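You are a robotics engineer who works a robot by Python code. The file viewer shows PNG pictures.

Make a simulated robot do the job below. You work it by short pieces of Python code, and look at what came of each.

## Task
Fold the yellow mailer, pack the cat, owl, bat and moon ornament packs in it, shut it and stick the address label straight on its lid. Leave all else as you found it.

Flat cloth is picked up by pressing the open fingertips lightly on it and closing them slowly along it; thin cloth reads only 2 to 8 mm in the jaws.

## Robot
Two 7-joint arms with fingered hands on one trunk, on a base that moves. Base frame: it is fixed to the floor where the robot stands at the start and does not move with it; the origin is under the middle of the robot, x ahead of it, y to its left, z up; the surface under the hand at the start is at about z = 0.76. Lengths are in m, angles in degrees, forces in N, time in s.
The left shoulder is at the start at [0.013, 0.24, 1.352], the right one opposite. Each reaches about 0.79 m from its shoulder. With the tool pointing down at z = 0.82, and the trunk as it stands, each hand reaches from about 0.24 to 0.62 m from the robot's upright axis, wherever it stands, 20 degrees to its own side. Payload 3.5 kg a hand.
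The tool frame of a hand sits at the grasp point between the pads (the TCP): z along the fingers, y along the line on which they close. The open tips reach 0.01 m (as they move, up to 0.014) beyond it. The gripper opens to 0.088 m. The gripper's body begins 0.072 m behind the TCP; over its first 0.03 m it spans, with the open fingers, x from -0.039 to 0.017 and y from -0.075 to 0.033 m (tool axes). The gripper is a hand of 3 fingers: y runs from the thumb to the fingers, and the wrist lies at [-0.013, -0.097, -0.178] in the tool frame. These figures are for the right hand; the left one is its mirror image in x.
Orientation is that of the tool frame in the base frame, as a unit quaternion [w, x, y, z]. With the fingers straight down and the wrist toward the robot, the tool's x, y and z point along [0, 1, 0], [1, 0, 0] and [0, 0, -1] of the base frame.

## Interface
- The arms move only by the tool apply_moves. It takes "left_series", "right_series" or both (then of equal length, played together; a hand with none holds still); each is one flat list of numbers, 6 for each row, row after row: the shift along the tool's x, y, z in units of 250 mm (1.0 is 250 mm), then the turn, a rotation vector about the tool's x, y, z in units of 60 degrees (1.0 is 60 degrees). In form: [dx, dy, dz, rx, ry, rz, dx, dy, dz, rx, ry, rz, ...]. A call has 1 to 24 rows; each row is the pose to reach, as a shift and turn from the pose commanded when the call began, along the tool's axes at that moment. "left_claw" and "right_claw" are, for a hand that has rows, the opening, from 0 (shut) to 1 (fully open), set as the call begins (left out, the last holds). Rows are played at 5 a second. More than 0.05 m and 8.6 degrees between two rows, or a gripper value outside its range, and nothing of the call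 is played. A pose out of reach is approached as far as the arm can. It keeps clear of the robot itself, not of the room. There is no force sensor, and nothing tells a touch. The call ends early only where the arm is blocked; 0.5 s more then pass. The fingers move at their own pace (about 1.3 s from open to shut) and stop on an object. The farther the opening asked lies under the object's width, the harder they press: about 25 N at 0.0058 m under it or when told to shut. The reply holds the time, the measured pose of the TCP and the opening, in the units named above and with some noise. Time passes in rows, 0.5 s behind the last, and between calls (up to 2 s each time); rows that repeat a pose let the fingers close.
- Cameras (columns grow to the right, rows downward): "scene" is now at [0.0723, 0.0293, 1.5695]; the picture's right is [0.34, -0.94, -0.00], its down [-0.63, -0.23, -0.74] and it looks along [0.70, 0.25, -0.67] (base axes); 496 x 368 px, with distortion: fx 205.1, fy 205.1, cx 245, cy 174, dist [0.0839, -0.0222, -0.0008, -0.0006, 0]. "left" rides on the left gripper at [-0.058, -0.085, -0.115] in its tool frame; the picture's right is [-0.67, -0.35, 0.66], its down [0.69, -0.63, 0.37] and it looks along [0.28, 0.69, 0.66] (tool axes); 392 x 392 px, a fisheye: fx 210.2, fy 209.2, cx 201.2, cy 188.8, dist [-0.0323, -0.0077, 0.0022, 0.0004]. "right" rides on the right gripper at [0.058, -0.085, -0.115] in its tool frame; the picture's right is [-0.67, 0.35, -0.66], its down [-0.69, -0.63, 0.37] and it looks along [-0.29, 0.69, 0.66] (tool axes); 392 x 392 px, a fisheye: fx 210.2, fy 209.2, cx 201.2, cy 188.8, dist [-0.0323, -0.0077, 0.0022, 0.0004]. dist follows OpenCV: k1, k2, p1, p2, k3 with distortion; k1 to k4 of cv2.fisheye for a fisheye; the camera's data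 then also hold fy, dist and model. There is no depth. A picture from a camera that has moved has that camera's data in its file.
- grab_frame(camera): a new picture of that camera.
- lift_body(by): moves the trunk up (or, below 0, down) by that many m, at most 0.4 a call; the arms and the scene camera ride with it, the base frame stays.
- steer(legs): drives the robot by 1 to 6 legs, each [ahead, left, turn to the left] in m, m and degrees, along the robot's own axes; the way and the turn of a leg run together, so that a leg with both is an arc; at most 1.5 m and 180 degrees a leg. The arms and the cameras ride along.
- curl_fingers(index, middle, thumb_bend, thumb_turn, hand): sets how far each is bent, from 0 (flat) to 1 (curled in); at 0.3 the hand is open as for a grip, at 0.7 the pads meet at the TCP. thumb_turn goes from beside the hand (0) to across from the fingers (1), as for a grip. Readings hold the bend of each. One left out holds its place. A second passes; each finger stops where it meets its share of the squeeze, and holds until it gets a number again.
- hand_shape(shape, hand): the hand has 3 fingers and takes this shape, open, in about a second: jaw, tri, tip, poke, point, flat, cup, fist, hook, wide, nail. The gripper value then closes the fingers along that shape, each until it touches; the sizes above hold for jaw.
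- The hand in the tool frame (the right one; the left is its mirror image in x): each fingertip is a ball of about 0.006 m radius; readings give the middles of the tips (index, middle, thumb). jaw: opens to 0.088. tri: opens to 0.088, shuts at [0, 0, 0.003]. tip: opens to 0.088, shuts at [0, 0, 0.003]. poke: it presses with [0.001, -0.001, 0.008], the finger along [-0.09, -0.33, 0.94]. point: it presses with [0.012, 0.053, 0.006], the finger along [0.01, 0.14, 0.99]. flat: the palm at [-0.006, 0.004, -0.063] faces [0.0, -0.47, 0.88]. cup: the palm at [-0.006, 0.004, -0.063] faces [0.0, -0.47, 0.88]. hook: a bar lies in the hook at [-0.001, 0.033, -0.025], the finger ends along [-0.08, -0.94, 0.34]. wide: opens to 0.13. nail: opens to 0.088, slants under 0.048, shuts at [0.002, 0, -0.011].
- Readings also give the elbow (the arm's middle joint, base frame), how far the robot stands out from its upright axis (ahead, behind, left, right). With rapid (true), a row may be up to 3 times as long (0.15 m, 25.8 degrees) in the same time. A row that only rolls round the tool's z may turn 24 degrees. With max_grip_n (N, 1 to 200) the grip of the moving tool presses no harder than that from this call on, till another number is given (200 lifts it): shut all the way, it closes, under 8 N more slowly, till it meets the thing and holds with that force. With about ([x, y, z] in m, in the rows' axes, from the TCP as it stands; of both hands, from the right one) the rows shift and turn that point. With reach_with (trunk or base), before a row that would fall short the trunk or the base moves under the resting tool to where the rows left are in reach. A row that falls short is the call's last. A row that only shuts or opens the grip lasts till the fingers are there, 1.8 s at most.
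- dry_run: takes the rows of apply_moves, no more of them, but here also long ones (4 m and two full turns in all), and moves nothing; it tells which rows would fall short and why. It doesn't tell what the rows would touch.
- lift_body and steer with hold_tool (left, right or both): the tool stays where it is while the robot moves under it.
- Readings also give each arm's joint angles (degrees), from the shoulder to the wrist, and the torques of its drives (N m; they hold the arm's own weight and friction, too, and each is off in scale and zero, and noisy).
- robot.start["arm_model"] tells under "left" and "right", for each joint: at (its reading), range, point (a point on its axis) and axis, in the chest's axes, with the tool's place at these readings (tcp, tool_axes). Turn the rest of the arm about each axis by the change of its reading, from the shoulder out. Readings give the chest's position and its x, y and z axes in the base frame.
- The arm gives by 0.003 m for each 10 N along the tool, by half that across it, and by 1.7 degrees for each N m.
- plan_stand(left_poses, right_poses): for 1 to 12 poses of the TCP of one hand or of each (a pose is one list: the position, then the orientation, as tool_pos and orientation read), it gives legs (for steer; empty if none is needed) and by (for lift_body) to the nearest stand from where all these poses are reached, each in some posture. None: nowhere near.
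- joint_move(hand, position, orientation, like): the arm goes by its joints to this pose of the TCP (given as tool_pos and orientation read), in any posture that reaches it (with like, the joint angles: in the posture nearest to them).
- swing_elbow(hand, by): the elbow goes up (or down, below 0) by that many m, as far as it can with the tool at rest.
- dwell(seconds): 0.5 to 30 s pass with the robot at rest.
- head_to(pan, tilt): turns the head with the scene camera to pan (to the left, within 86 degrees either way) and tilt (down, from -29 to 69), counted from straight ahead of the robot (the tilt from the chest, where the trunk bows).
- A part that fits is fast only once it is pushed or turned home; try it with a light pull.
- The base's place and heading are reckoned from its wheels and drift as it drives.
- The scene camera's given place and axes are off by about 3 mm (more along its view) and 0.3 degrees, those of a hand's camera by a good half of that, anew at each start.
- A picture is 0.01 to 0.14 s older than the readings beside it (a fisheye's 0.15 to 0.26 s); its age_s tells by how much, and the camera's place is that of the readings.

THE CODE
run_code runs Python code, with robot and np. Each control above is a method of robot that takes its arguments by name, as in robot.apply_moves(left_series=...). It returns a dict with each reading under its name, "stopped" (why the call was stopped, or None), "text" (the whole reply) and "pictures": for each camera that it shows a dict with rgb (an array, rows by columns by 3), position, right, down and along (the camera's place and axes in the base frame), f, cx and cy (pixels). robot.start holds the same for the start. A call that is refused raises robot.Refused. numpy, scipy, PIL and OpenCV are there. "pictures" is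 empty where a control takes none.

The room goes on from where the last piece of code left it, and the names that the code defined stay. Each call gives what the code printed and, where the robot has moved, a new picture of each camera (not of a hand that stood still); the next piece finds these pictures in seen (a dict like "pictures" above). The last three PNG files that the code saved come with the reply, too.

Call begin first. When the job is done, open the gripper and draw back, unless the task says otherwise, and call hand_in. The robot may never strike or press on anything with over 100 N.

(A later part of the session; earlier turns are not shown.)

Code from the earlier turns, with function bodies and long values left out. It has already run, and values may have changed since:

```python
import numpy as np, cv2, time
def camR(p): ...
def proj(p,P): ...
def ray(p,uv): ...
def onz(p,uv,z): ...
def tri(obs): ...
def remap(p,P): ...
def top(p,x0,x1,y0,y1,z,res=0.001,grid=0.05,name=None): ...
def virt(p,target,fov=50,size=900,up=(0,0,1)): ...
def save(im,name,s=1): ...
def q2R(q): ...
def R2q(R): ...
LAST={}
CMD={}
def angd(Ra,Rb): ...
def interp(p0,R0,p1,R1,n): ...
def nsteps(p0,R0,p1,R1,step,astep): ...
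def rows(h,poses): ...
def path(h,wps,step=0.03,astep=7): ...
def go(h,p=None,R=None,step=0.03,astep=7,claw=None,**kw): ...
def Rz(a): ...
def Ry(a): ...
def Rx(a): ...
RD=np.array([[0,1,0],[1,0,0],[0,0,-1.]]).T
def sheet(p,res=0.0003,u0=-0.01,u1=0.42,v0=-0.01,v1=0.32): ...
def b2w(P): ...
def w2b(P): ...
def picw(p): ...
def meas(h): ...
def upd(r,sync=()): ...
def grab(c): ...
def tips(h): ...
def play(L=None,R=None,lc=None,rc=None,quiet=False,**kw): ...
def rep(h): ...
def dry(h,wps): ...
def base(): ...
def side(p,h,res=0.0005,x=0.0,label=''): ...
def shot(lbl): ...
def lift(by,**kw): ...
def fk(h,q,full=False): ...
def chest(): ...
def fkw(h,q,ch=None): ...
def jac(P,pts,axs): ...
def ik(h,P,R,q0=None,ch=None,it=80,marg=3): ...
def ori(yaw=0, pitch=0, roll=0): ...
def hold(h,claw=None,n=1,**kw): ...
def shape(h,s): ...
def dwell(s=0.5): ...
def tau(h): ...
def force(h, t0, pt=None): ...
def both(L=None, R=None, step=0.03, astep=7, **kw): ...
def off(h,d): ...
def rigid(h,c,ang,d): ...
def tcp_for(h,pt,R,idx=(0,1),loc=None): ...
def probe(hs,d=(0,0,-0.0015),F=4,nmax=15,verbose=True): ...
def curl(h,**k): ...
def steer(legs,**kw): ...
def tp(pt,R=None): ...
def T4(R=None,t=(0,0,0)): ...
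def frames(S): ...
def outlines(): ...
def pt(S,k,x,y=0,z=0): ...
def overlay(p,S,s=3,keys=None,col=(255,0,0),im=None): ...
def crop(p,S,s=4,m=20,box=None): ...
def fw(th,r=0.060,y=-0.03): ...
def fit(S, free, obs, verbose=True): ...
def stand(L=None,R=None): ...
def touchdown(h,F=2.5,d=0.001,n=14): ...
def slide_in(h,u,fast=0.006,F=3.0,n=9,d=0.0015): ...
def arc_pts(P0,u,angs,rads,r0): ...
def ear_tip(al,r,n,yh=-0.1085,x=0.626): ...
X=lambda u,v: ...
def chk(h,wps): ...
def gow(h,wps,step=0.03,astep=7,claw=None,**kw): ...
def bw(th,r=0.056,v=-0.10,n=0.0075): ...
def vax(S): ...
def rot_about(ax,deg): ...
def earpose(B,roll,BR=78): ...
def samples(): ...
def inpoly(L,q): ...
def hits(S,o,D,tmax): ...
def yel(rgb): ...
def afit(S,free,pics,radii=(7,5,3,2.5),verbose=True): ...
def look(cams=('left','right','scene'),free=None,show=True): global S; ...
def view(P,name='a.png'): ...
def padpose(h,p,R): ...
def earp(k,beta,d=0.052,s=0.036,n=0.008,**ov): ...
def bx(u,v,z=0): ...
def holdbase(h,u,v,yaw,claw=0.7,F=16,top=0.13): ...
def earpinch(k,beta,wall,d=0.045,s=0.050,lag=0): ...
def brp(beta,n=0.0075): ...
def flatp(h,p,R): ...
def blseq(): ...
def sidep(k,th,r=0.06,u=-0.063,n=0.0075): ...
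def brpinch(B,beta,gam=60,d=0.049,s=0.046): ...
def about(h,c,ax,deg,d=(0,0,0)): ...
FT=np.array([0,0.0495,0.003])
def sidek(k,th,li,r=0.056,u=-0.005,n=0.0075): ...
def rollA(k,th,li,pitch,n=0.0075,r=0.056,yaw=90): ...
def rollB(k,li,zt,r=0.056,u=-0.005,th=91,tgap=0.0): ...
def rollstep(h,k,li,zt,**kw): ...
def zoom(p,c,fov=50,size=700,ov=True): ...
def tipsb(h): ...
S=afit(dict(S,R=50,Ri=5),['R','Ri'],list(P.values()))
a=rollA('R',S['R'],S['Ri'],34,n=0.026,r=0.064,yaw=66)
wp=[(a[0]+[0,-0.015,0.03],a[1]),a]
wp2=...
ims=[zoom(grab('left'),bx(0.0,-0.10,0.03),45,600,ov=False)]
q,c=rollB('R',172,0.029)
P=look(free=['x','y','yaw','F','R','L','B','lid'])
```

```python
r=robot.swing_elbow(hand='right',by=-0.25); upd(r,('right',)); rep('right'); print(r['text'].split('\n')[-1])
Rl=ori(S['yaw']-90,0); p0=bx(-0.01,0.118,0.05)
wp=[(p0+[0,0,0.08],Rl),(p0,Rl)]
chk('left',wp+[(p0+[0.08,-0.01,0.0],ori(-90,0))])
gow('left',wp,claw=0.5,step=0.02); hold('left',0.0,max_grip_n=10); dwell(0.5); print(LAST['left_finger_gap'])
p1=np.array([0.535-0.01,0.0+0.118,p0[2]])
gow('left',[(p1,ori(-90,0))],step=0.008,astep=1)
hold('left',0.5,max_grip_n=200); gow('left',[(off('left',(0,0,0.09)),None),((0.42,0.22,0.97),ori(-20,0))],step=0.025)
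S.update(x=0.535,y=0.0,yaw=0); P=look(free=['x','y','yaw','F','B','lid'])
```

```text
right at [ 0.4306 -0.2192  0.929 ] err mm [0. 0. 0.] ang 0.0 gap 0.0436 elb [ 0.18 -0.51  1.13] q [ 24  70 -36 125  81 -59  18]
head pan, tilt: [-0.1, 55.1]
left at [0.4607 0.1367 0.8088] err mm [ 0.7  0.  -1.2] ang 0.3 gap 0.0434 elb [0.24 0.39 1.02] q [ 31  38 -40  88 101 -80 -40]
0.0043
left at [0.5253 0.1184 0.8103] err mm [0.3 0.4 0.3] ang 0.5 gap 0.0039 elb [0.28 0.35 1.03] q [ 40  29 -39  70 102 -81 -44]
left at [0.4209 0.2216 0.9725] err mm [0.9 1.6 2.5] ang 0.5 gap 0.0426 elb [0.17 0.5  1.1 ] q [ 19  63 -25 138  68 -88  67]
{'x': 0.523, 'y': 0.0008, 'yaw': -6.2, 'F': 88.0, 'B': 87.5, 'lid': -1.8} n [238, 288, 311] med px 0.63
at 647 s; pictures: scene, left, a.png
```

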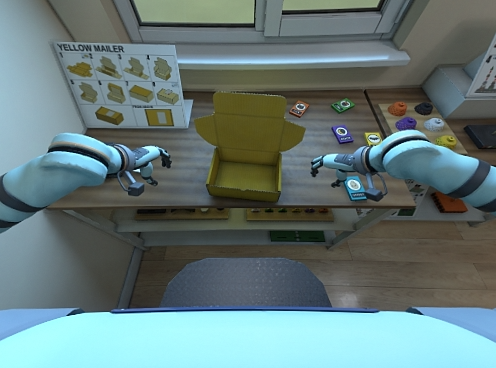

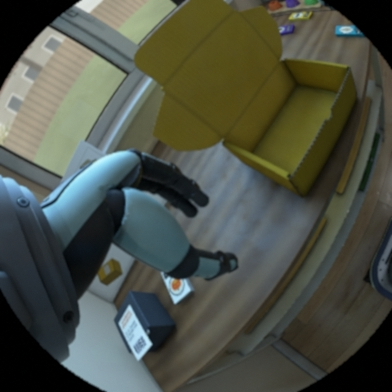

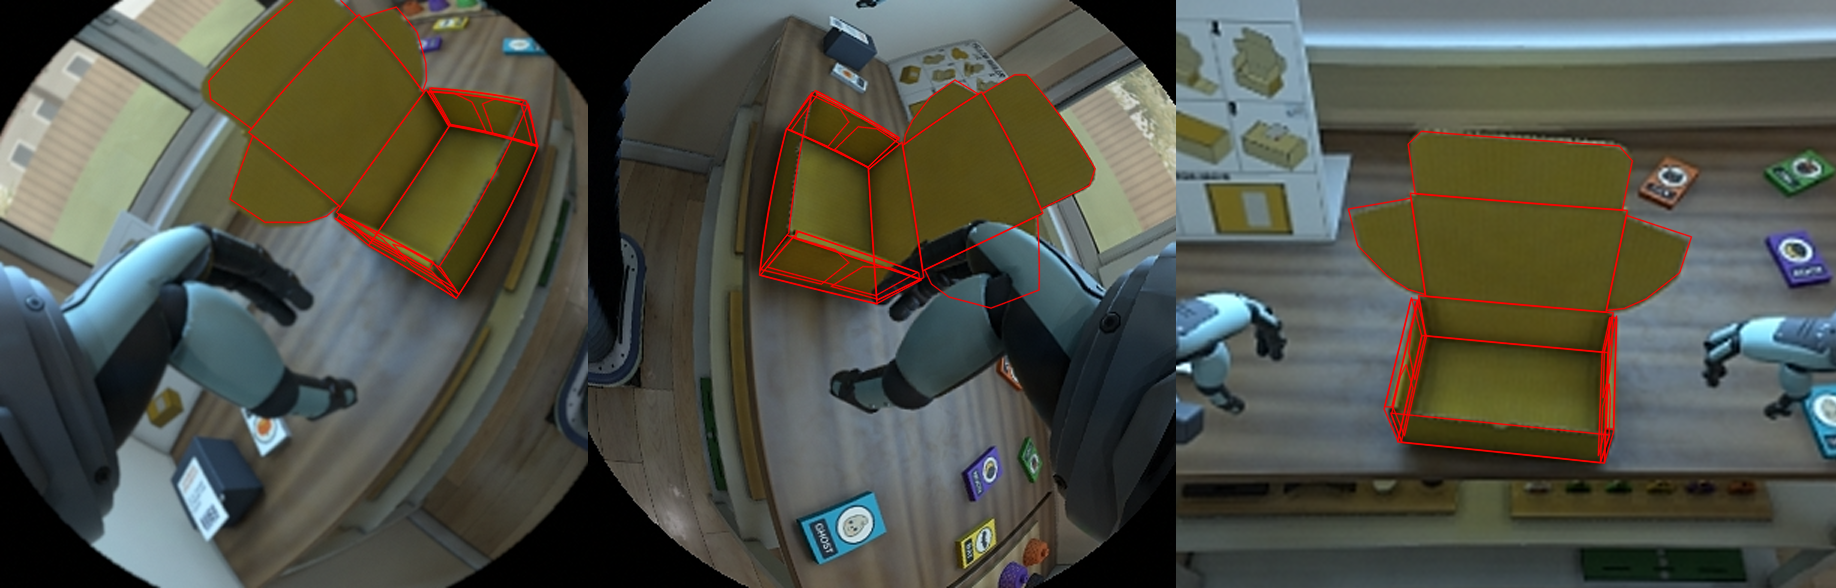

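```python
gow('right',[((0.60,-0.36,0.95),ori(0,5))],claw=1.0); dwell(0.5)
pr=grab('right'); ps=grab('scene')
save(np.hstack([top(q,0.62,1.0,-0.60,-0.15,0.772,0.0006) for q in (pr,ps)]),'a.png')
print(stand(R=[((0.903,-0.248,0.768),ori(57,0)),((0.92,-0.455,0.768),ori(38,0)),((0.53,0,0.775),ori(0,0))]))
print(stand(R=[((0.745,-0.405,0.768),ori(95,0)),((0.70,-0.52,0.768),ori(88,0)),((0.53,0,0.775),ori(90,0))]))
```

```text
right at [ 0.5988 -0.3606  0.954 ] err mm [-1.2 -0.6  4. ] ang 0.2 gap 0.0862 elb [ 0.22 -0.49  1.12] q [ 34  63 -31  96  64 -66  53]
legs: [[0.075, -0.375, 0.0], [0.0, 0.0, 60.0]]
by: -0.3
legs: [[0.075, -0.15, 0.0], [0.0, 0.0, 15.0]]
by: -0.3
at 650 s; pictures: scene, right, a.png
```

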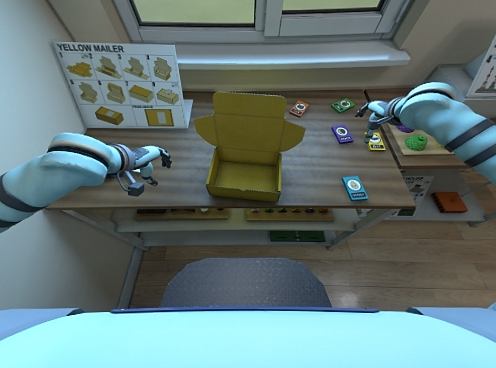

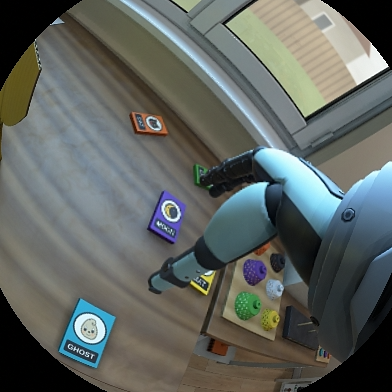

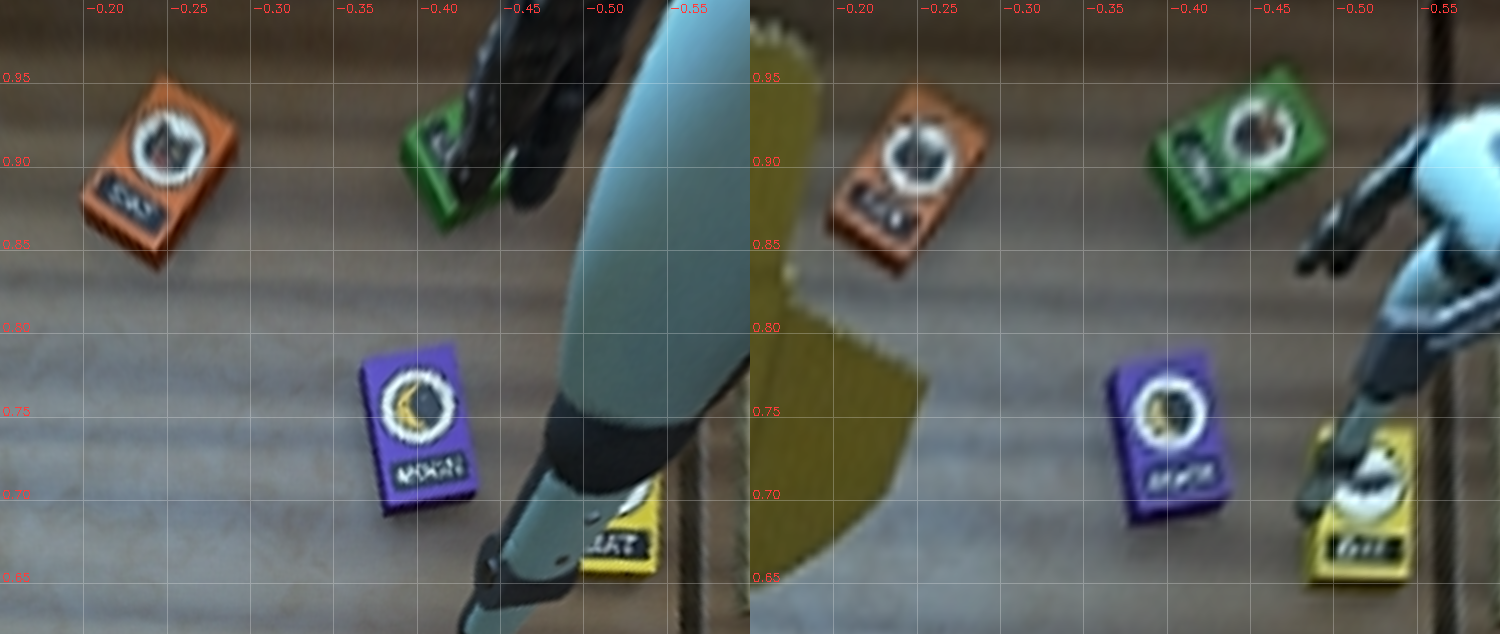

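```python
gow('left',[((0.50,0.30,0.95),ori(-10,10))])
steer([[0,-0.15,0]],hold_tool='both'); rep('left'); rep('right')
lift(-0.09,hold_tool='both'); rep('left'); rep('right')
lift(-0.09,hold_tool='both'); rep('left'); rep('right')
print('shoulder',fkw('right',LAST['right_joint angles'])[2][1])
gow('right',[((0.60,-0.40,0.92),ori(115,0))]); dwell(0.5)
pr=grab('right'); save(pr,'a.png',2); print(pr['position'])
```

```text
left at [0.501  0.3017 0.9509] err mm [1.  1.7 0.9] ang 0.2 gap 0.0427 elb [0.14 0.49 1.08] q [ 12  60 -17 122  55 -68  53]
base (array([ 0.0477, -0.1493]), 0.5999999999999996) None L [0.4997 0.3061 0.951 ] R [ 0.6045 -0.3558  0.953 ]
left at [0.4997 0.3061 0.951 ] err mm [0. 0. 0.] ang 0.0 gap 0.0427 elb [0.09 0.38 1.16] q [  0  77  -8 104  79 -42  19]
right at [ 0.6045 -0.3558  0.953 ] err mm [0. 0. 0.] ang 0.0 gap 0.0862 elb [ 0.28 -0.56  1.08] q [ 42  46 -38 102  54 -86  75]
chest [ 0.0648 -0.1487  1.1386] [ 0.988  0.009 -0.152] [-0.217, 0.238] [0.616, 0.263, 0.601, 0.512] None L [0.4986 0.3059 0.9514] R [ 0.6023 -0.3557  0.9543]
left at [0.4986 0.3059 0.9514] err mm [0. 0. 0.] ang 0.0 gap 0.0427 elb [0.09 0.39 1.13] q [-17  89  19 112  92 -45  23]
right at [ 0.6023 -0.3557  0.9543] err mm [0. 0. 0.] ang 0.0 gap 0.0862 elb [ 0.32 -0.59  1.03] q [  52   54  -32  114   72 -104   85]
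chest [ 0.1033 -0.1484  1.0431] [ 0.96   0.009 -0.278] [-0.127, 0.328] [0.615, 0.263, 0.601, 0.525] None L [0.4982 0.3059 0.9513] R [ 0.6019 -0.356   0.954 ]
left at [0.4982 0.3059 0.9513] err mm [0. 0. 0.] ang 0.0 gap 0.0426 elb [0.1  0.39 1.04] q [-24  84  55 117 108 -67  27]
right at [ 0.6019 -0.356   0.954 ] err mm [0. 0. 0.] ang 0.0 gap 0.0862 elb [ 0.37 -0.6   0.99] q [  70   64  -26  122   95 -119   98]
shoulder [ 0.1641 -0.385   1.0404]
right at [ 0.6018 -0.4001  0.9183] err mm [ 1.8 -0.1 -1.7] ang 0.2 gap 0.0862 elb [ 0.4  -0.57  0.99] q [  74   56  -25   76  164 -143  -18]
[ 0.5839 -0.5012  1.0332]
at 663 s; pictures: scene, right, left, a.png
```

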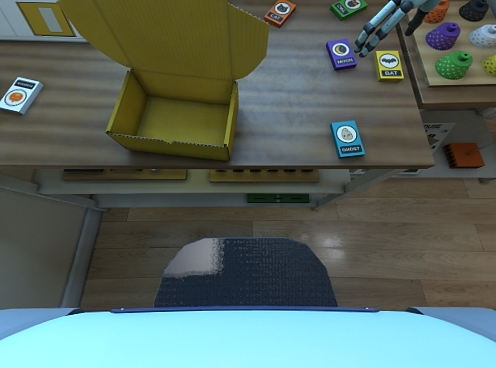

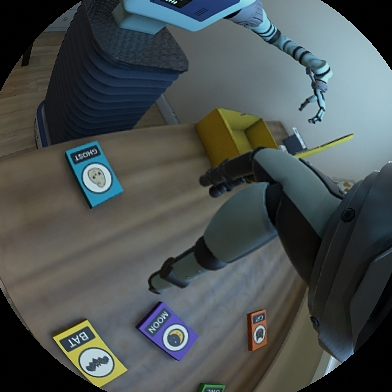

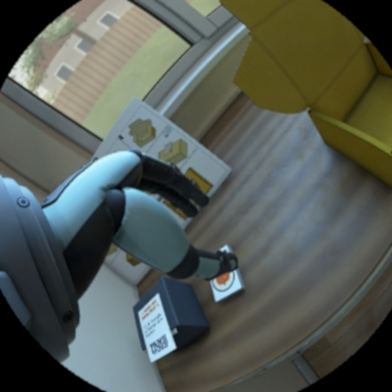

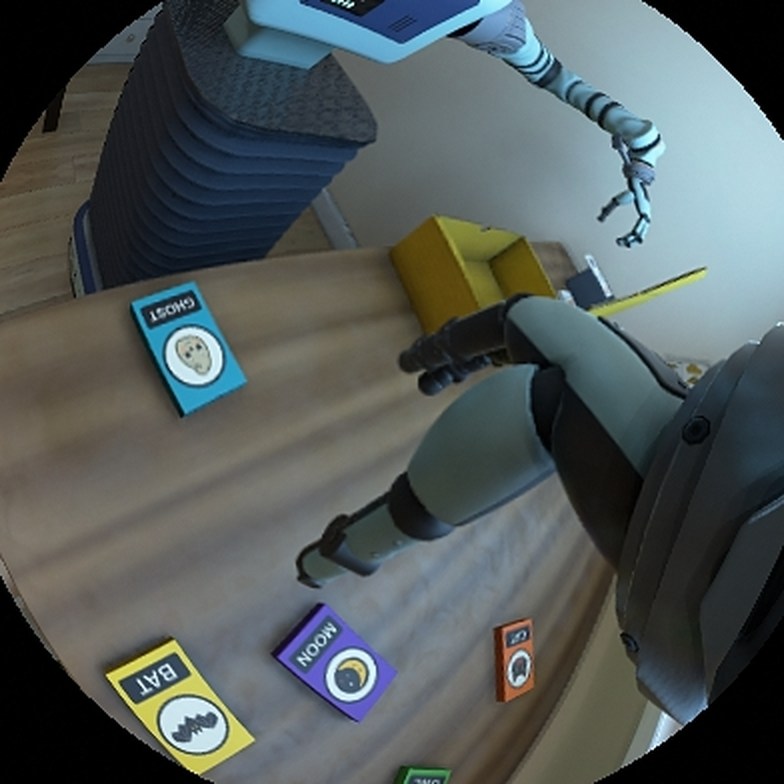

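```python
ps=grab('scene')
print(tri([(ps,(208,238)),(pr,(372/2,143/2))]),tri([(ps,(285,238)),(pr,(280/2,133/2))]),tri([(ps,(165,272)),(pr,(376/2,125/2))]))
print(base(),LAST['stands out'])
robot.head_to(pan=0,tilt=35)
gow('right',[((0.66,-0.40,0.92),ori(50,0))])
c,C=chest()
for dx in (0.08,0.10,0.12):
    for nm,P_,R_ in (('cat',(0.903,-0.247,0.768),ori(59,0)),('catr',(0.903,-0.247,0.768),Rz(59)@Rx(-20)@RD),('owl',(0.913,-0.444,0.768),ori(34,0)),('bat',(0.702,-0.52,0.768),ori(88,0)),('box0',(0.523,0.04,0.775),ori(20,0)),('box1',(0.523,0.04,0.775),ori(84,0))):
        q,e,a,pts=ik('right',np.array(P_),R_,ch=(c+[dx,0,0],C),q0=[50,30,-30,70,70,-70,0]); print(dx,nm,round(e,3),round(a,1),q.round(),pts[3].round(2))
```

```text
(array([ 0.2654, -0.0724,  0.7946]), [0.0077, 0.0077]) (array([ 0.2656, -0.2201,  0.7883]), [0.0066, 0.0066]) (array([ 0.2019, -0.0006,  0.7818]), [0.001, 0.001])
(array([ 0.0477, -0.1491]), 0.5999999999999996) [0.652, 0.263, 0.601, 0.495]
right at [ 0.6606 -0.4003  0.9193] err mm [ 0.6 -0.3 -0.7] ang 0.2 gap 0.0862 elb [ 0.38 -0.58  0.96] q [  65   58  -15   90  113 -104   16]
0.08 cat 0.03 4.1 [ 90.  26. -54.  26. 114. -65. -32.] [ 0.54 -0.4   0.98]
0.08 catr 0.0 0.0 [ 83.  20. -29.  34.  72. -62. -33.] [ 0.54 -0.39  0.95]
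0.08 owl 0.017 1.9 [ 87.  34. -30.  14.  96. -66. -31.] [ 0.54 -0.45  0.99]
0.08 bat 0.0 0.0 [  54.   59.  -18.   63.  135. -114.  -45.] [ 0.42 -0.6   0.93]
0.08 box0 0.0 0.0 [  50.  -19.  -49.   96.   32. -128.   88.] [ 0.37 -0.24  0.8 ]
0.08 box1 0.0 0.0 [ 67.   2. -49.  95.  74. -95.  27.] [ 0.47 -0.32  0.84]
0.1 cat 0.012 1.3 [ 91.  19. -29.  16.  95. -73. -36.] [ 0.57 -0.37  0.98]
0.1 catr 0.0 0.0 [ 78.  23. -30.  49.  70. -66. -23.] [ 0.55 -0.41  0.92]
0.1 owl 0.002 0.3 [ 87.  33. -18.  11.  86. -69. -33.] [ 0.56 -0.45  0.99]
0.1 bat 0.0 0.0 [  49.   61.  -17.   70.  136. -111.  -44.] [ 0.42 -0.62  0.92]
0.1 box0 0.0 0.0 [  58.  -13.  -56.   98.   47. -135.  105.] [ 0.42 -0.26  0.81]
0.1 box1 0.0 0.0 [ 65.   2. -51.  98.  73. -97.  30.] [ 0.48 -0.32  0.84]
0.12 cat 0.0 0.0 [ 87.  20. -24.  25.  90. -78. -30.] [ 0.58 -0.38  0.97]
0.12 catr 0.0 0.0 [ 73.  26. -30.  59.  69. -70. -17.] [ 0.56 -0.43  0.91]
0.12 owl 0.0 0.0 [ 75.  38. -18.  38.  86. -76. -16.] [ 0.55 -0.49  0.94]
0.12 bat 0.0 0.0 [  44.   64.  -15.   77.  137. -109.  -43.] [ 0.42 -0.63  0.92]
0.12 box0 0.0 0.0 [  55.  -14.  -58.  101.   47. -139.  108.] [ 0.43 -0.25  0.81]
0.12 box1 0.0 0.0 [ 64.   1. -52. 102.  72. -99.  34.] [ 0.5  -0.32  0.83]
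at 667 s; pictures: scene, right
```

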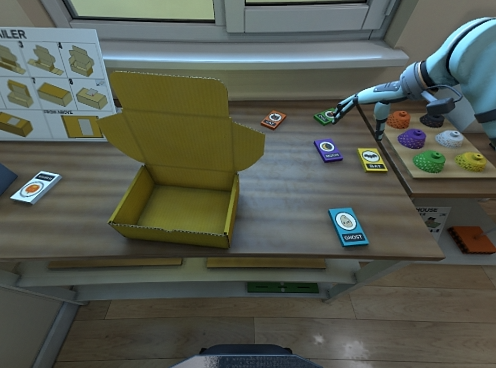

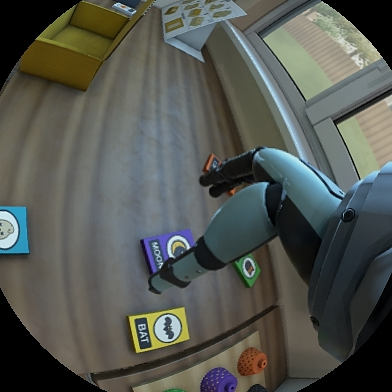

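```python
import inspect
sc=grab('scene'); rr=grab('right'); ll=grab('left')
save(sc,'a.png',2.2); save(rr,'b.png',2.2)
top(rr,0.6,1.03,-0.6,-0.15,0.772,0.0005,name='c.png')
print(LAST['text'])
print(base(),CMD)
```

```text
time_s: 667.3
left_tool_pos: [0.491, 0.1049, 0.9506]
left_orientation: [0.063, 0.711, 0.698, 0.06]
left_finger_gap: 0.0426
left_shape: jaw
left_bend: [0.51, 0.5, 0.51, 1.0]
left_fingertips: [[-0.0056, 0.0267, 0.0028], [0.0087, 0.0287, 0.0033], [0.0, -0.0295, 0.0027]]
left_joint angles: [-24.5, 84.0, 55.4, 117.1, 108.5, -68.0, 27.2]
left_joint torques: [2.6, 8.15, 5.48, -0.47, 0.01, 0.44, 0.05]
left_elbow: [0.084, 0.1328, 1.0344]
right_tool_pos: [0.754, -0.569, 0.9193]
right_orientation: [0.0, 0.27, 0.963, 0.0]
right_finger_gap: 0.0862
right_shape: jaw
right_bend: [0.31, 0.3, 0.33, 0.98]
right_fingertips: [[0.0056, 0.0492, 0.0024], [-0.0091, 0.0496, 0.0024], [-0.0004, -0.0509, 0.0009]]
right_joint angles: [64.9, 57.6, -15.1, 89.8, 113.3, -104.0, 15.7]
right_joint torques: [14.3, 6.66, 3.88, 1.58, 0.0, 0.11, 0.02]
right_elbow: [0.5013, -0.7932, 0.9602]
right joints allow a turn about the tool's z of: [120.0, -60.0]
trunk travel left (down, up): [-0.127, 0.328]
robot x, y, heading: [0.1107, -0.4111, 9.1]
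stands out: [0.665, 0.263, 0.601, 0.516]
chest position: [0.167, -0.4028, 1.0397]
chest axes: [[0.9473, 0.1508, -0.2828], [-0.1573, 0.9875, -0.0005], [0.2792, 0.045, 0.9592]]
head pan, tilt: [-0.1, 35.0]
(array([ 0.0477, -0.1491]), 0.5999999999999996) {'left': (array([0.4982, 0.3059, 0.9513]), array([[ 0.1661,  0.971 ,  0.172 ],
       [ 0.9861, -0.1634, -0.0302],
       [-0.0012,  0.1747, -0.9846]])), 'right': (array([ 0.66, -0.4 ,  0.92]), array([[-0.766 ,  0.6428, -0.    ],
       [ 0.6428,  0.766 ,  0.    ],
       [-0.    ,  0.    , -1.    ]]))}
at 667 s; pictures: a.png, b.png, c.png
```

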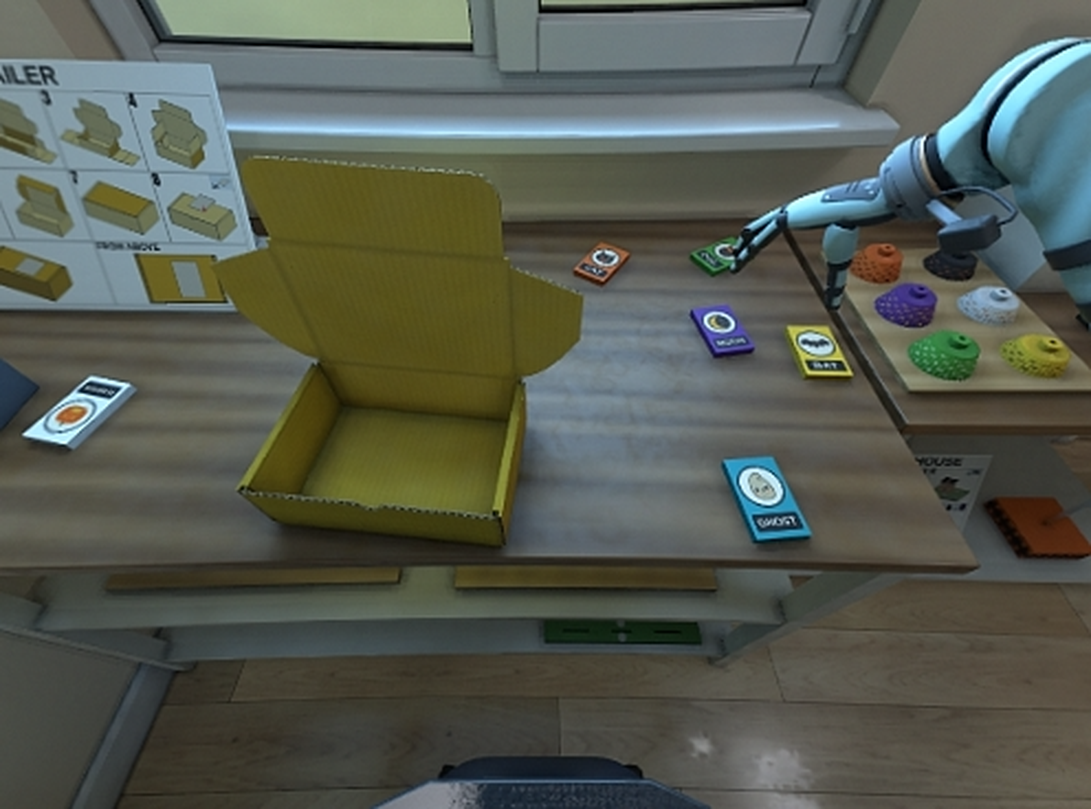

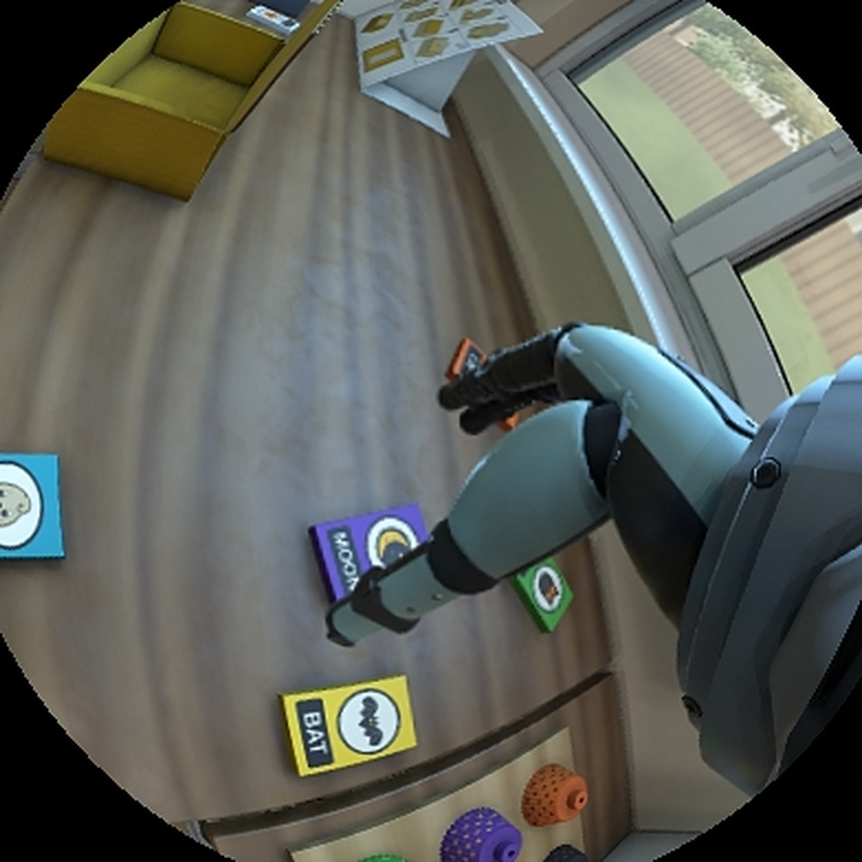

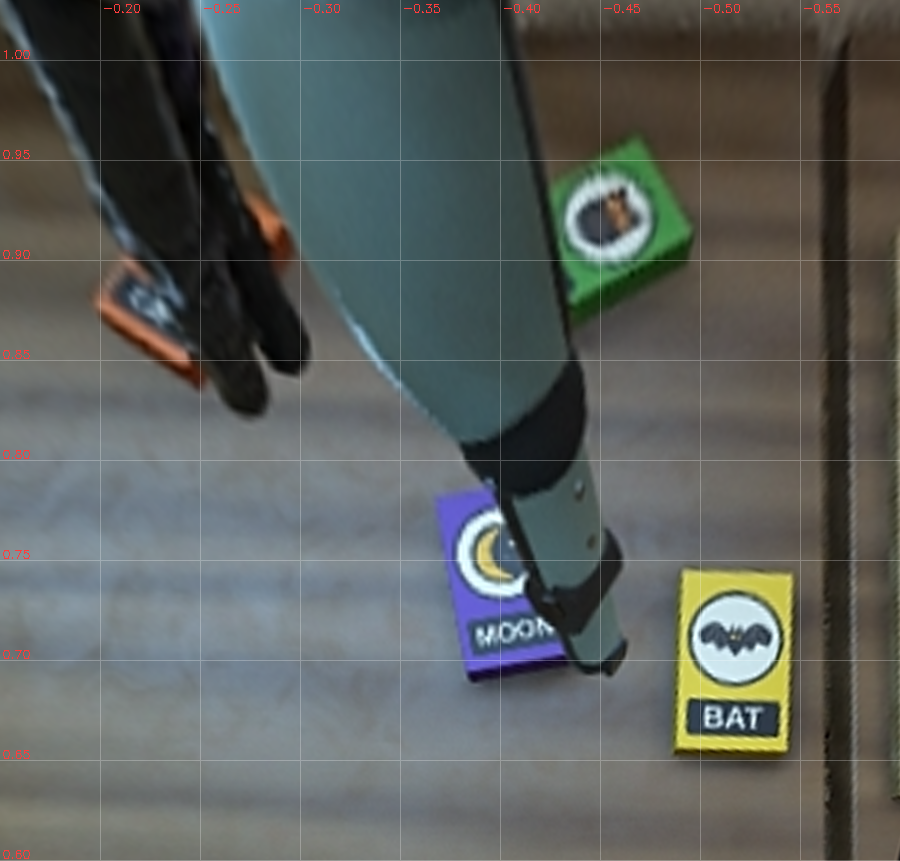

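```python
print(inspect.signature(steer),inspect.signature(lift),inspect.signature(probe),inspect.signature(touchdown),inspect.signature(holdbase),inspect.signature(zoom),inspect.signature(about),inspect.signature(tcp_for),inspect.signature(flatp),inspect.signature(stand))
steer([[0.10,0,0]])
print(base(),meas('left')[0],meas('right')[0],CMD['right'][0],chest()[0])
for nm,p,yaw in (('cat',(0.903,-0.247),59),('owl',(0.913,-0.444),34),('moon',(0.745,-0.403),100),('bat',(0.702,-0.520),88)):
    for Rr in (ori(yaw),Rz(yaw)@Rx(-15)@RD, Rz(yaw)@Rx(-25)@RD):
        print(nm,dry('right',[(np.r_[p,0.85],Rr),(np.r_[p,0.768],Rr)])[:200])
```

```text
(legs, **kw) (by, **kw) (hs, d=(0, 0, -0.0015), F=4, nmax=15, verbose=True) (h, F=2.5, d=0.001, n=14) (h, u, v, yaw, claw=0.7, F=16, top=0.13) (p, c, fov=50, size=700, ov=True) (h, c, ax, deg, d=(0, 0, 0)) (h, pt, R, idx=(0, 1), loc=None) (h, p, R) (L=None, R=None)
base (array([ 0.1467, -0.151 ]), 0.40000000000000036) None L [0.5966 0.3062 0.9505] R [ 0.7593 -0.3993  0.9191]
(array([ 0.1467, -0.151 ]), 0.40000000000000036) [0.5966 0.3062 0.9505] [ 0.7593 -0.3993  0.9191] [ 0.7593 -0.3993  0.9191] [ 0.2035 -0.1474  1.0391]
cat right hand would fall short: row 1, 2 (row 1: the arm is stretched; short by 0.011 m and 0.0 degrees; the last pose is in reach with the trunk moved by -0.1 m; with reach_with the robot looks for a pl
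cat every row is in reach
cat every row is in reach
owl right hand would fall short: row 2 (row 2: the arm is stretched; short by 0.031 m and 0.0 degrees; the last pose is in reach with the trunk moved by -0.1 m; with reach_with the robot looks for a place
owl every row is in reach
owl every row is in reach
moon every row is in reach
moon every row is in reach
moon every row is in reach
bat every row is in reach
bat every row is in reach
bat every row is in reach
at 669 s; pictures: scene, right, left
```

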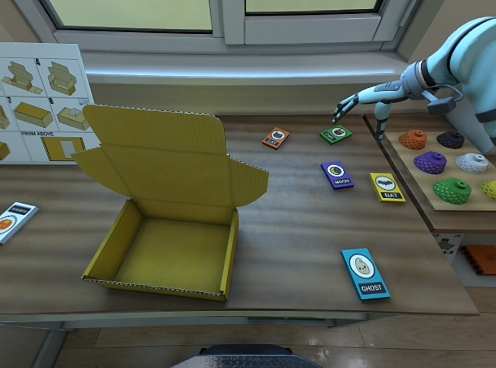

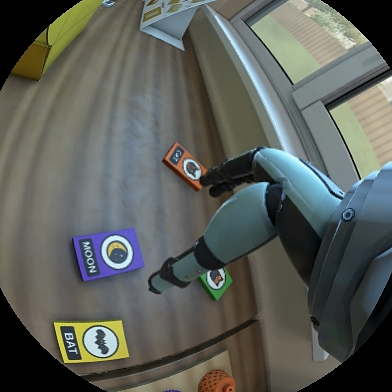

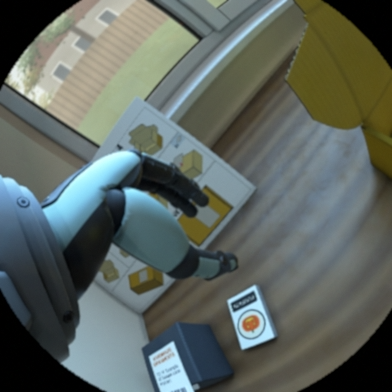

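```python
def gr(yaw,lean=0): return Rz(yaw)@Rx(-lean)@RD
gow('right',[([0.893,-0.240,0.83],gr(59,18))])
rr=grab('right'); sc=grab('scene')
a=top(rr,0.82,0.99,-0.33,-0.16,0.772,0.00025,grid=0.02); b=top(sc,0.82,0.99,-0.33,-0.16,0.772,0.00025,grid=0.02)
save(np.hstack([a,b]),'a.png')
```

```text
right at [ 0.8933 -0.2402  0.8301] err mm [ 0.3 -0.2  0.1] ang 0.6 gap 0.0862 elb [ 0.55 -0.42  0.95] q [ 81  26 -28  56  75 -78 -14]
at 671 s; pictures: scene, right, a.png
```

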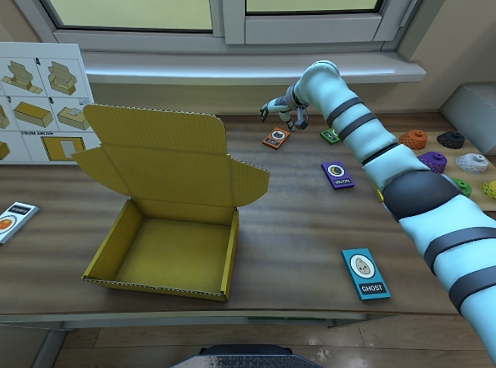

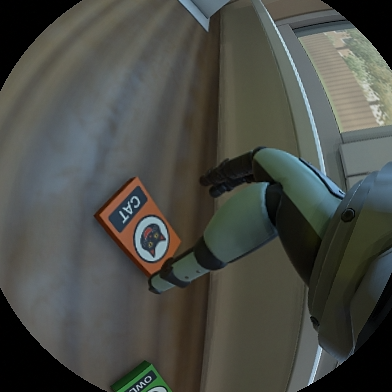

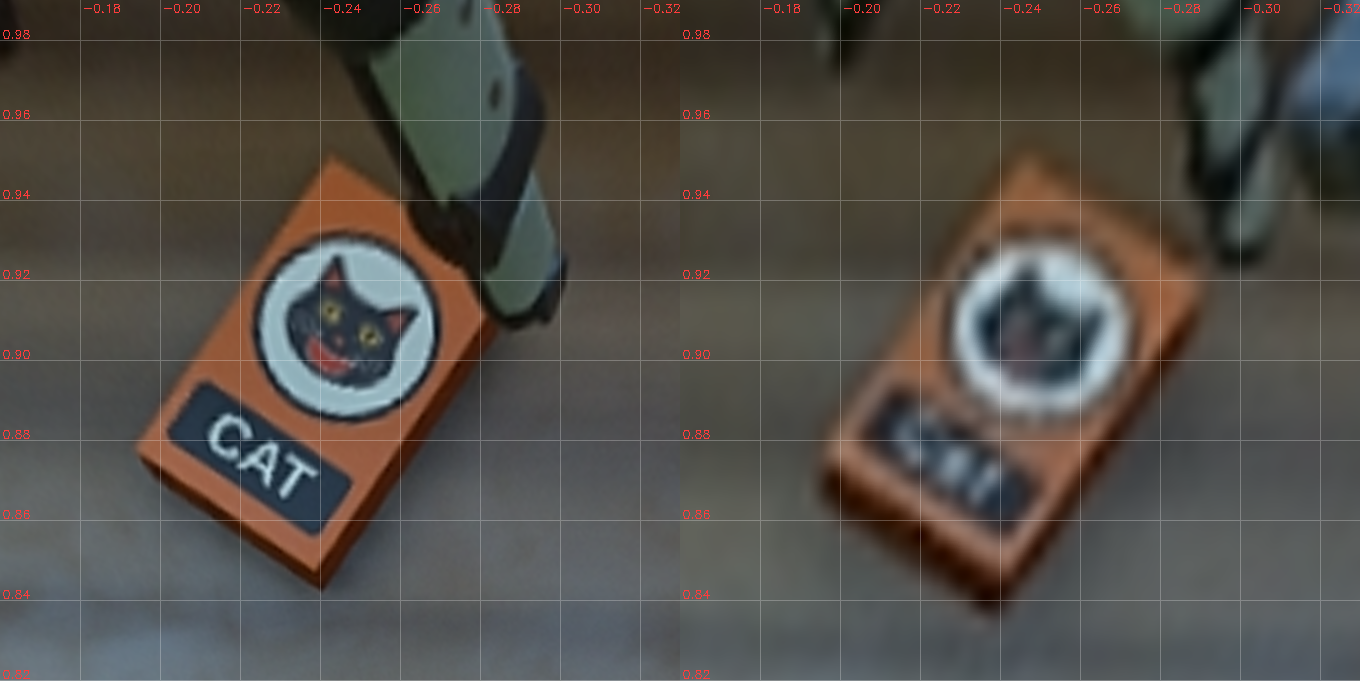

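```python
for l in (0,5,8,12):
    print(l,dry('right',[([0.899,-0.241,0.80],gr(56,l)),([0.899,-0.241,0.768],gr(56,l))])[:120])
gow('right',[([0.8985,-0.2405,0.80],gr(56,8))],claw=0.88)
gow('right',[([0.8985,-0.2405,0.774],gr(56,8))],step=0.01)
print(touchdown('right'))
print(tips('right'))
```

```text
0 right hand would fall short: row 2 (row 2: the arm is stretched; short by 0.028 m and 1.0 degrees; the last pose is in r
5 every row is in reach
8 every row is in reach
12 every row is in reach
right at [ 0.8983 -0.2416  0.8009] err mm [-0.2 -1.1  0.9] ang 0.3 gap 0.0785 elb [ 0.56 -0.39  0.96] q [ 84  22 -25  39  81 -76 -20]
right at [ 0.8993 -0.2404  0.7739] err mm [ 0.8  0.1 -0.1] ang 0.3 gap 0.0787 elb [ 0.55 -0.39  0.95] q [ 83  21 -25  36  80 -73 -24]
touch [[ 0.9209 -0.2013  0.7639]
 [ 0.9316 -0.2094  0.7671]
 [ 0.8768 -0.2764  0.7651]] [ 1.   0.3 -5.2]
None
[[ 0.9209 -0.2013  0.7639]
 [ 0.9316 -0.2094  0.7671]
 [ 0.8768 -0.2764  0.7651]]
at 677 s; pictures: scene, right
```

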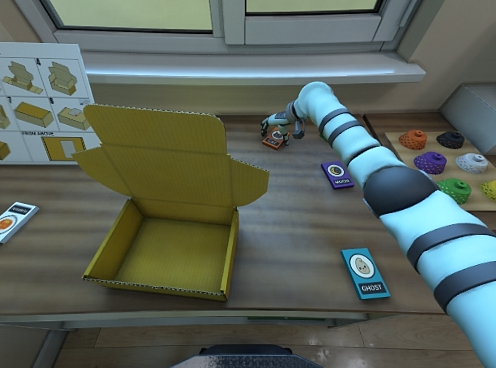

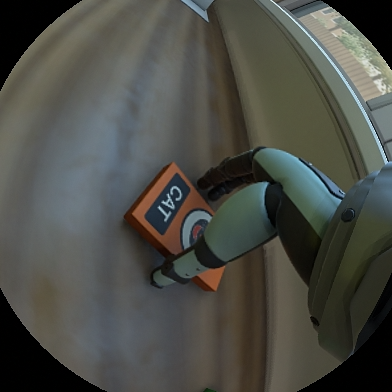

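```python
go('right',off('right',(0,0,0.002)))
hold('right',0.0,n=2,max_grip_n=9); rep('right')
gow('right',[(off('right',(0,0,0.02)),None)],step=0.01)
gow('right',[(off('right',(-0.06,-0.02,0.06)),None)],step=0.025)
print(LAST['right_fingertips'])
```

```text
right at [ 0.8978 -0.2407  0.7711] err mm [-0.7 -0.2  2.1] ang 0.2 gap 0.0766 elb [ 0.56 -0.39  0.95] q [ 83  21 -25  35  80 -72 -24]
right at [ 0.8976 -0.2406  0.771 ] err mm [-0.9 -0.1  2. ] ang 0.2 gap 0.0727 elb [ 0.55 -0.39  0.95] q [ 83  21 -25  35  79 -72 -24]
right at [ 0.8992 -0.2418  0.7902] err mm [ 0.7 -1.3  1.2] ang 0.3 gap 0.0713 elb [ 0.55 -0.4   0.95] q [ 84  22 -25  38  80 -75 -21]
right at [ 0.8382 -0.2624  0.8492] err mm [-0.3 -1.9  0.2] ang 0.2 gap 0.0705 elb [ 0.54 -0.46  0.93] q [ 75  33 -24  72  86 -92   3]
[[0.0044, 0.0337, 0.0057], [-0.009, 0.0369, 0.0035], [0.0002, -0.0335, 0.0045]]
at 682 s; pictures: scene, right
```

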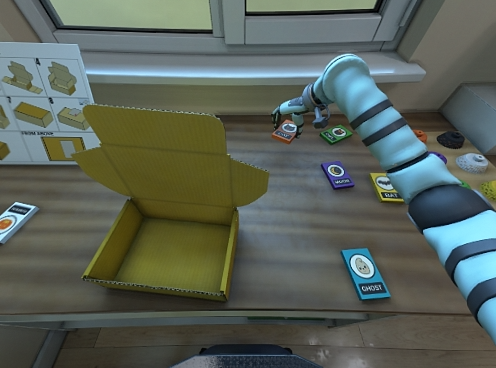

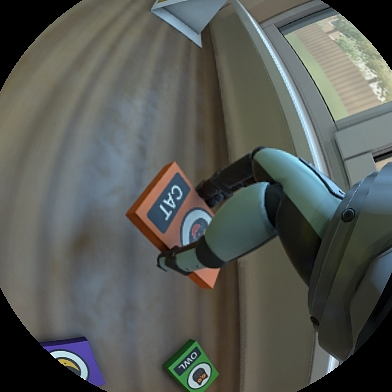

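```python
gow('right',[([0.68,-0.30,0.85],gr(65,8))],step=0.025)
lift(0.16)
print(chest()[0],LAST['trunk travel left (down, up)']); rep('right'); rep('left')
upd(robot.head_to(pan=15,tilt=55))
P=look(('right','scene','left'),free=['x','y','yaw','B','lid'])
```

```text
right at [ 0.6819 -0.3017  0.8532] err mm [ 1.9 -1.7  3.2] ang 0.2 gap 0.0705 elb [ 0.45 -0.57  0.9 ] q [ 54  51 -19 114 100 -99  17]
chest [ 0.1424 -0.1481  1.2112] [ 0.997  0.011 -0.08 ] [-0.286, 0.168] [0.571, 0.256, 0.603, 0.506] None L [0.5986 0.3068 1.109 ] R [ 0.6817 -0.2999  1.0089]
[ 0.1424 -0.1481  1.2112] [-0.286, 0.168]
right at [ 0.6817 -0.2999  1.0089] err mm [0. 0. 0.] ang 0.0 gap 0.0698 elb [ 0.42 -0.58  1.14] q [ 58  55 -43  98 100 -75   2]
left at [0.5986 0.3068 1.109 ] err mm [0. 0. 0.] ang 0.0 gap 0.0426 elb [0.19 0.39 1.25] q [ -9  96  20 107 106 -56  24]
{'x': 0.523, 'y': 0.0022, 'yaw': -5.6, 'B': 87.9, 'lid': -2.1} n [374, 312, 58] med px 0.67
at 687 s; pictures: scene, right, left, a.png
```

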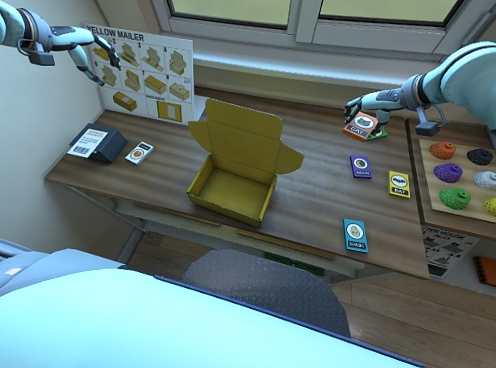

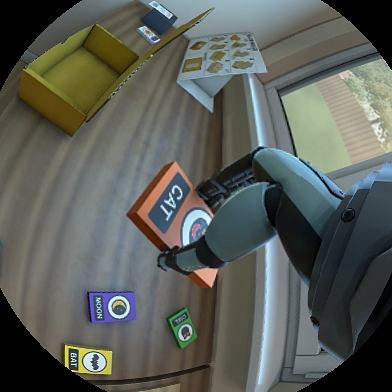

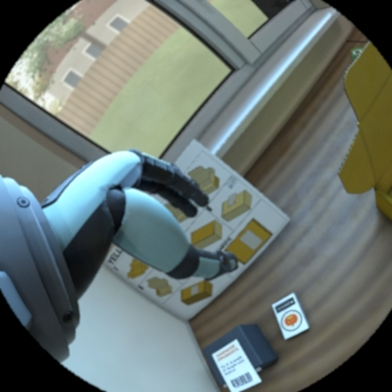

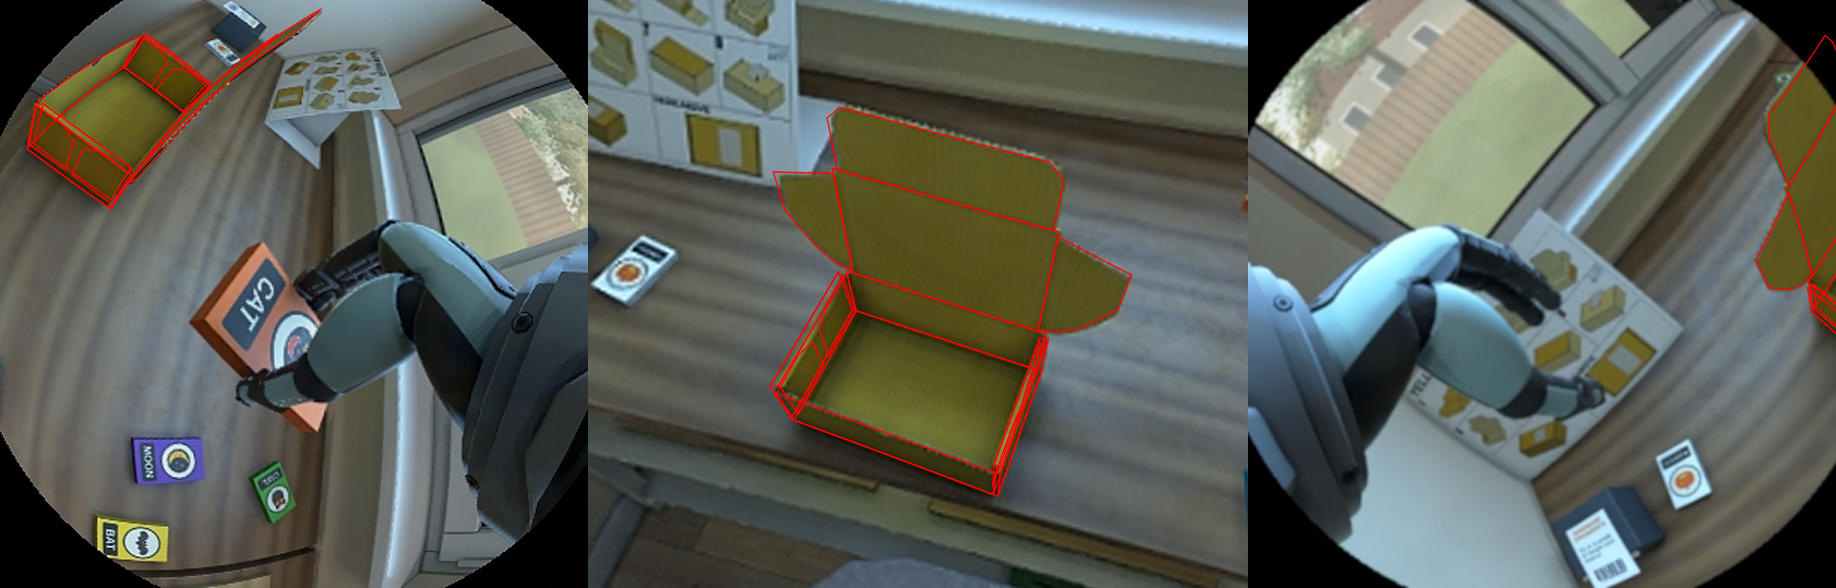

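```python
Rp=gr(90+S['yaw'],8)
gow('right',[([0.51,-0.28,0.93],Rp),(bx(0.0,0.036,0.125),Rp)],step=0.025)
P=look(('right','scene'),free=['x','y','yaw','B','lid'])
```

```text
right at [0.522  0.036  0.8877] err mm [-4.6 -2.   2.7] ang 0.4 gap 0.0698 elb [ 0.44 -0.34  1.04] q [ 59   5 -63  87  66 -73  17]
{'x': 0.5227, 'y': 0.0016, 'yaw': -6.4, 'B': 90.7, 'lid': -5.9} n [94, 265] med px 0.49
at 692 s; pictures: scene, right, a.png
```

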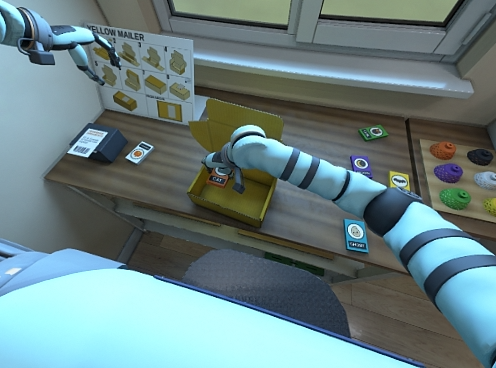

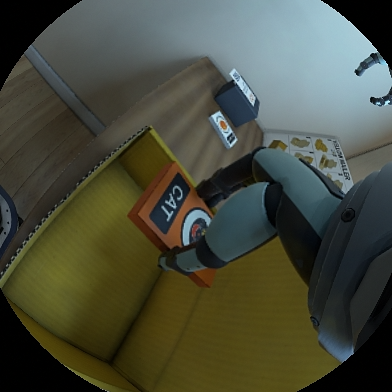

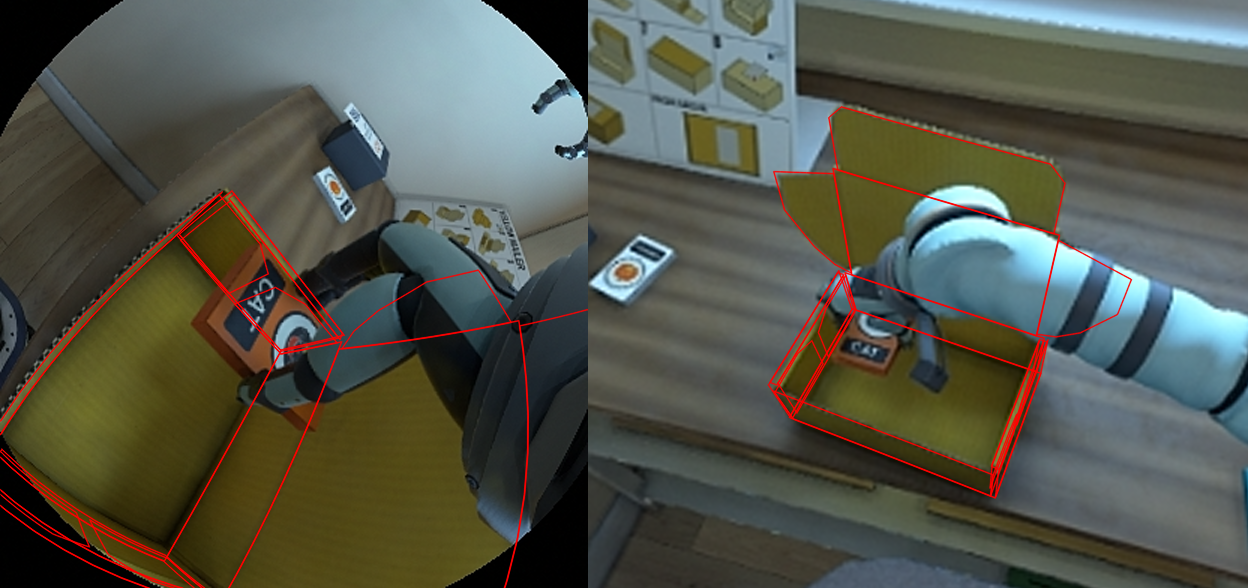

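```python
gow('right',[(bx(0.008,0.038,0.06),Rp),(bx(0.008,0.038,0.020),Rp)],step=0.015)
print(force('right',tau('right')))
touchdown('right',F=2.0,d=0.0015,n=8)
rep('right')
hold('right',0.80,n=4); rep('right')
gow('right',[(bx(0.004,0.038,0.13),Rp)],step=0.025)
P=look(('right','scene'),free=['x','y','yaw'])
```

```text
right at [0.5329 0.039  0.7847] err mm [-2.   0.5  4.7] ang 0.5 gap 0.0697 elb [ 0.41 -0.32  1.01] q [ 52   0 -68  69  59 -55   1]
[0. 0. 0.]
touch [[0.533  0.0723 0.767 ]
 [0.5454 0.0742 0.7713]
 [0.53   0.0067 0.7693]] [ 0.6  1.6 -4.4]
right at [0.5324 0.0384 0.7734] err mm [-2.5 -0.   3.9] ang 0.4 gap 0.0696 elb [ 0.41 -0.32  1.01] q [ 52   0 -68  67  58 -53   0]
right at [0.5325 0.0381 0.7733] err mm [-2.4 -0.4  3.8] ang 0.5 gap 0.0704 elb [ 0.41 -0.32  1.01] q [ 52   0 -68  67  58 -53   0]
right at [0.5302 0.0396 0.893 ] err mm [-0.7  0.7  3. ] ang 0.4 gap 0.0732 elb [ 0.44 -0.34  1.04] q [ 60   5 -62  86  67 -73  16]
{'x': 0.5226, 'y': 0.0001, 'yaw': -6.1} n [121, 282] med px 0.60
at 702 s; pictures: scene, right, a.png
```

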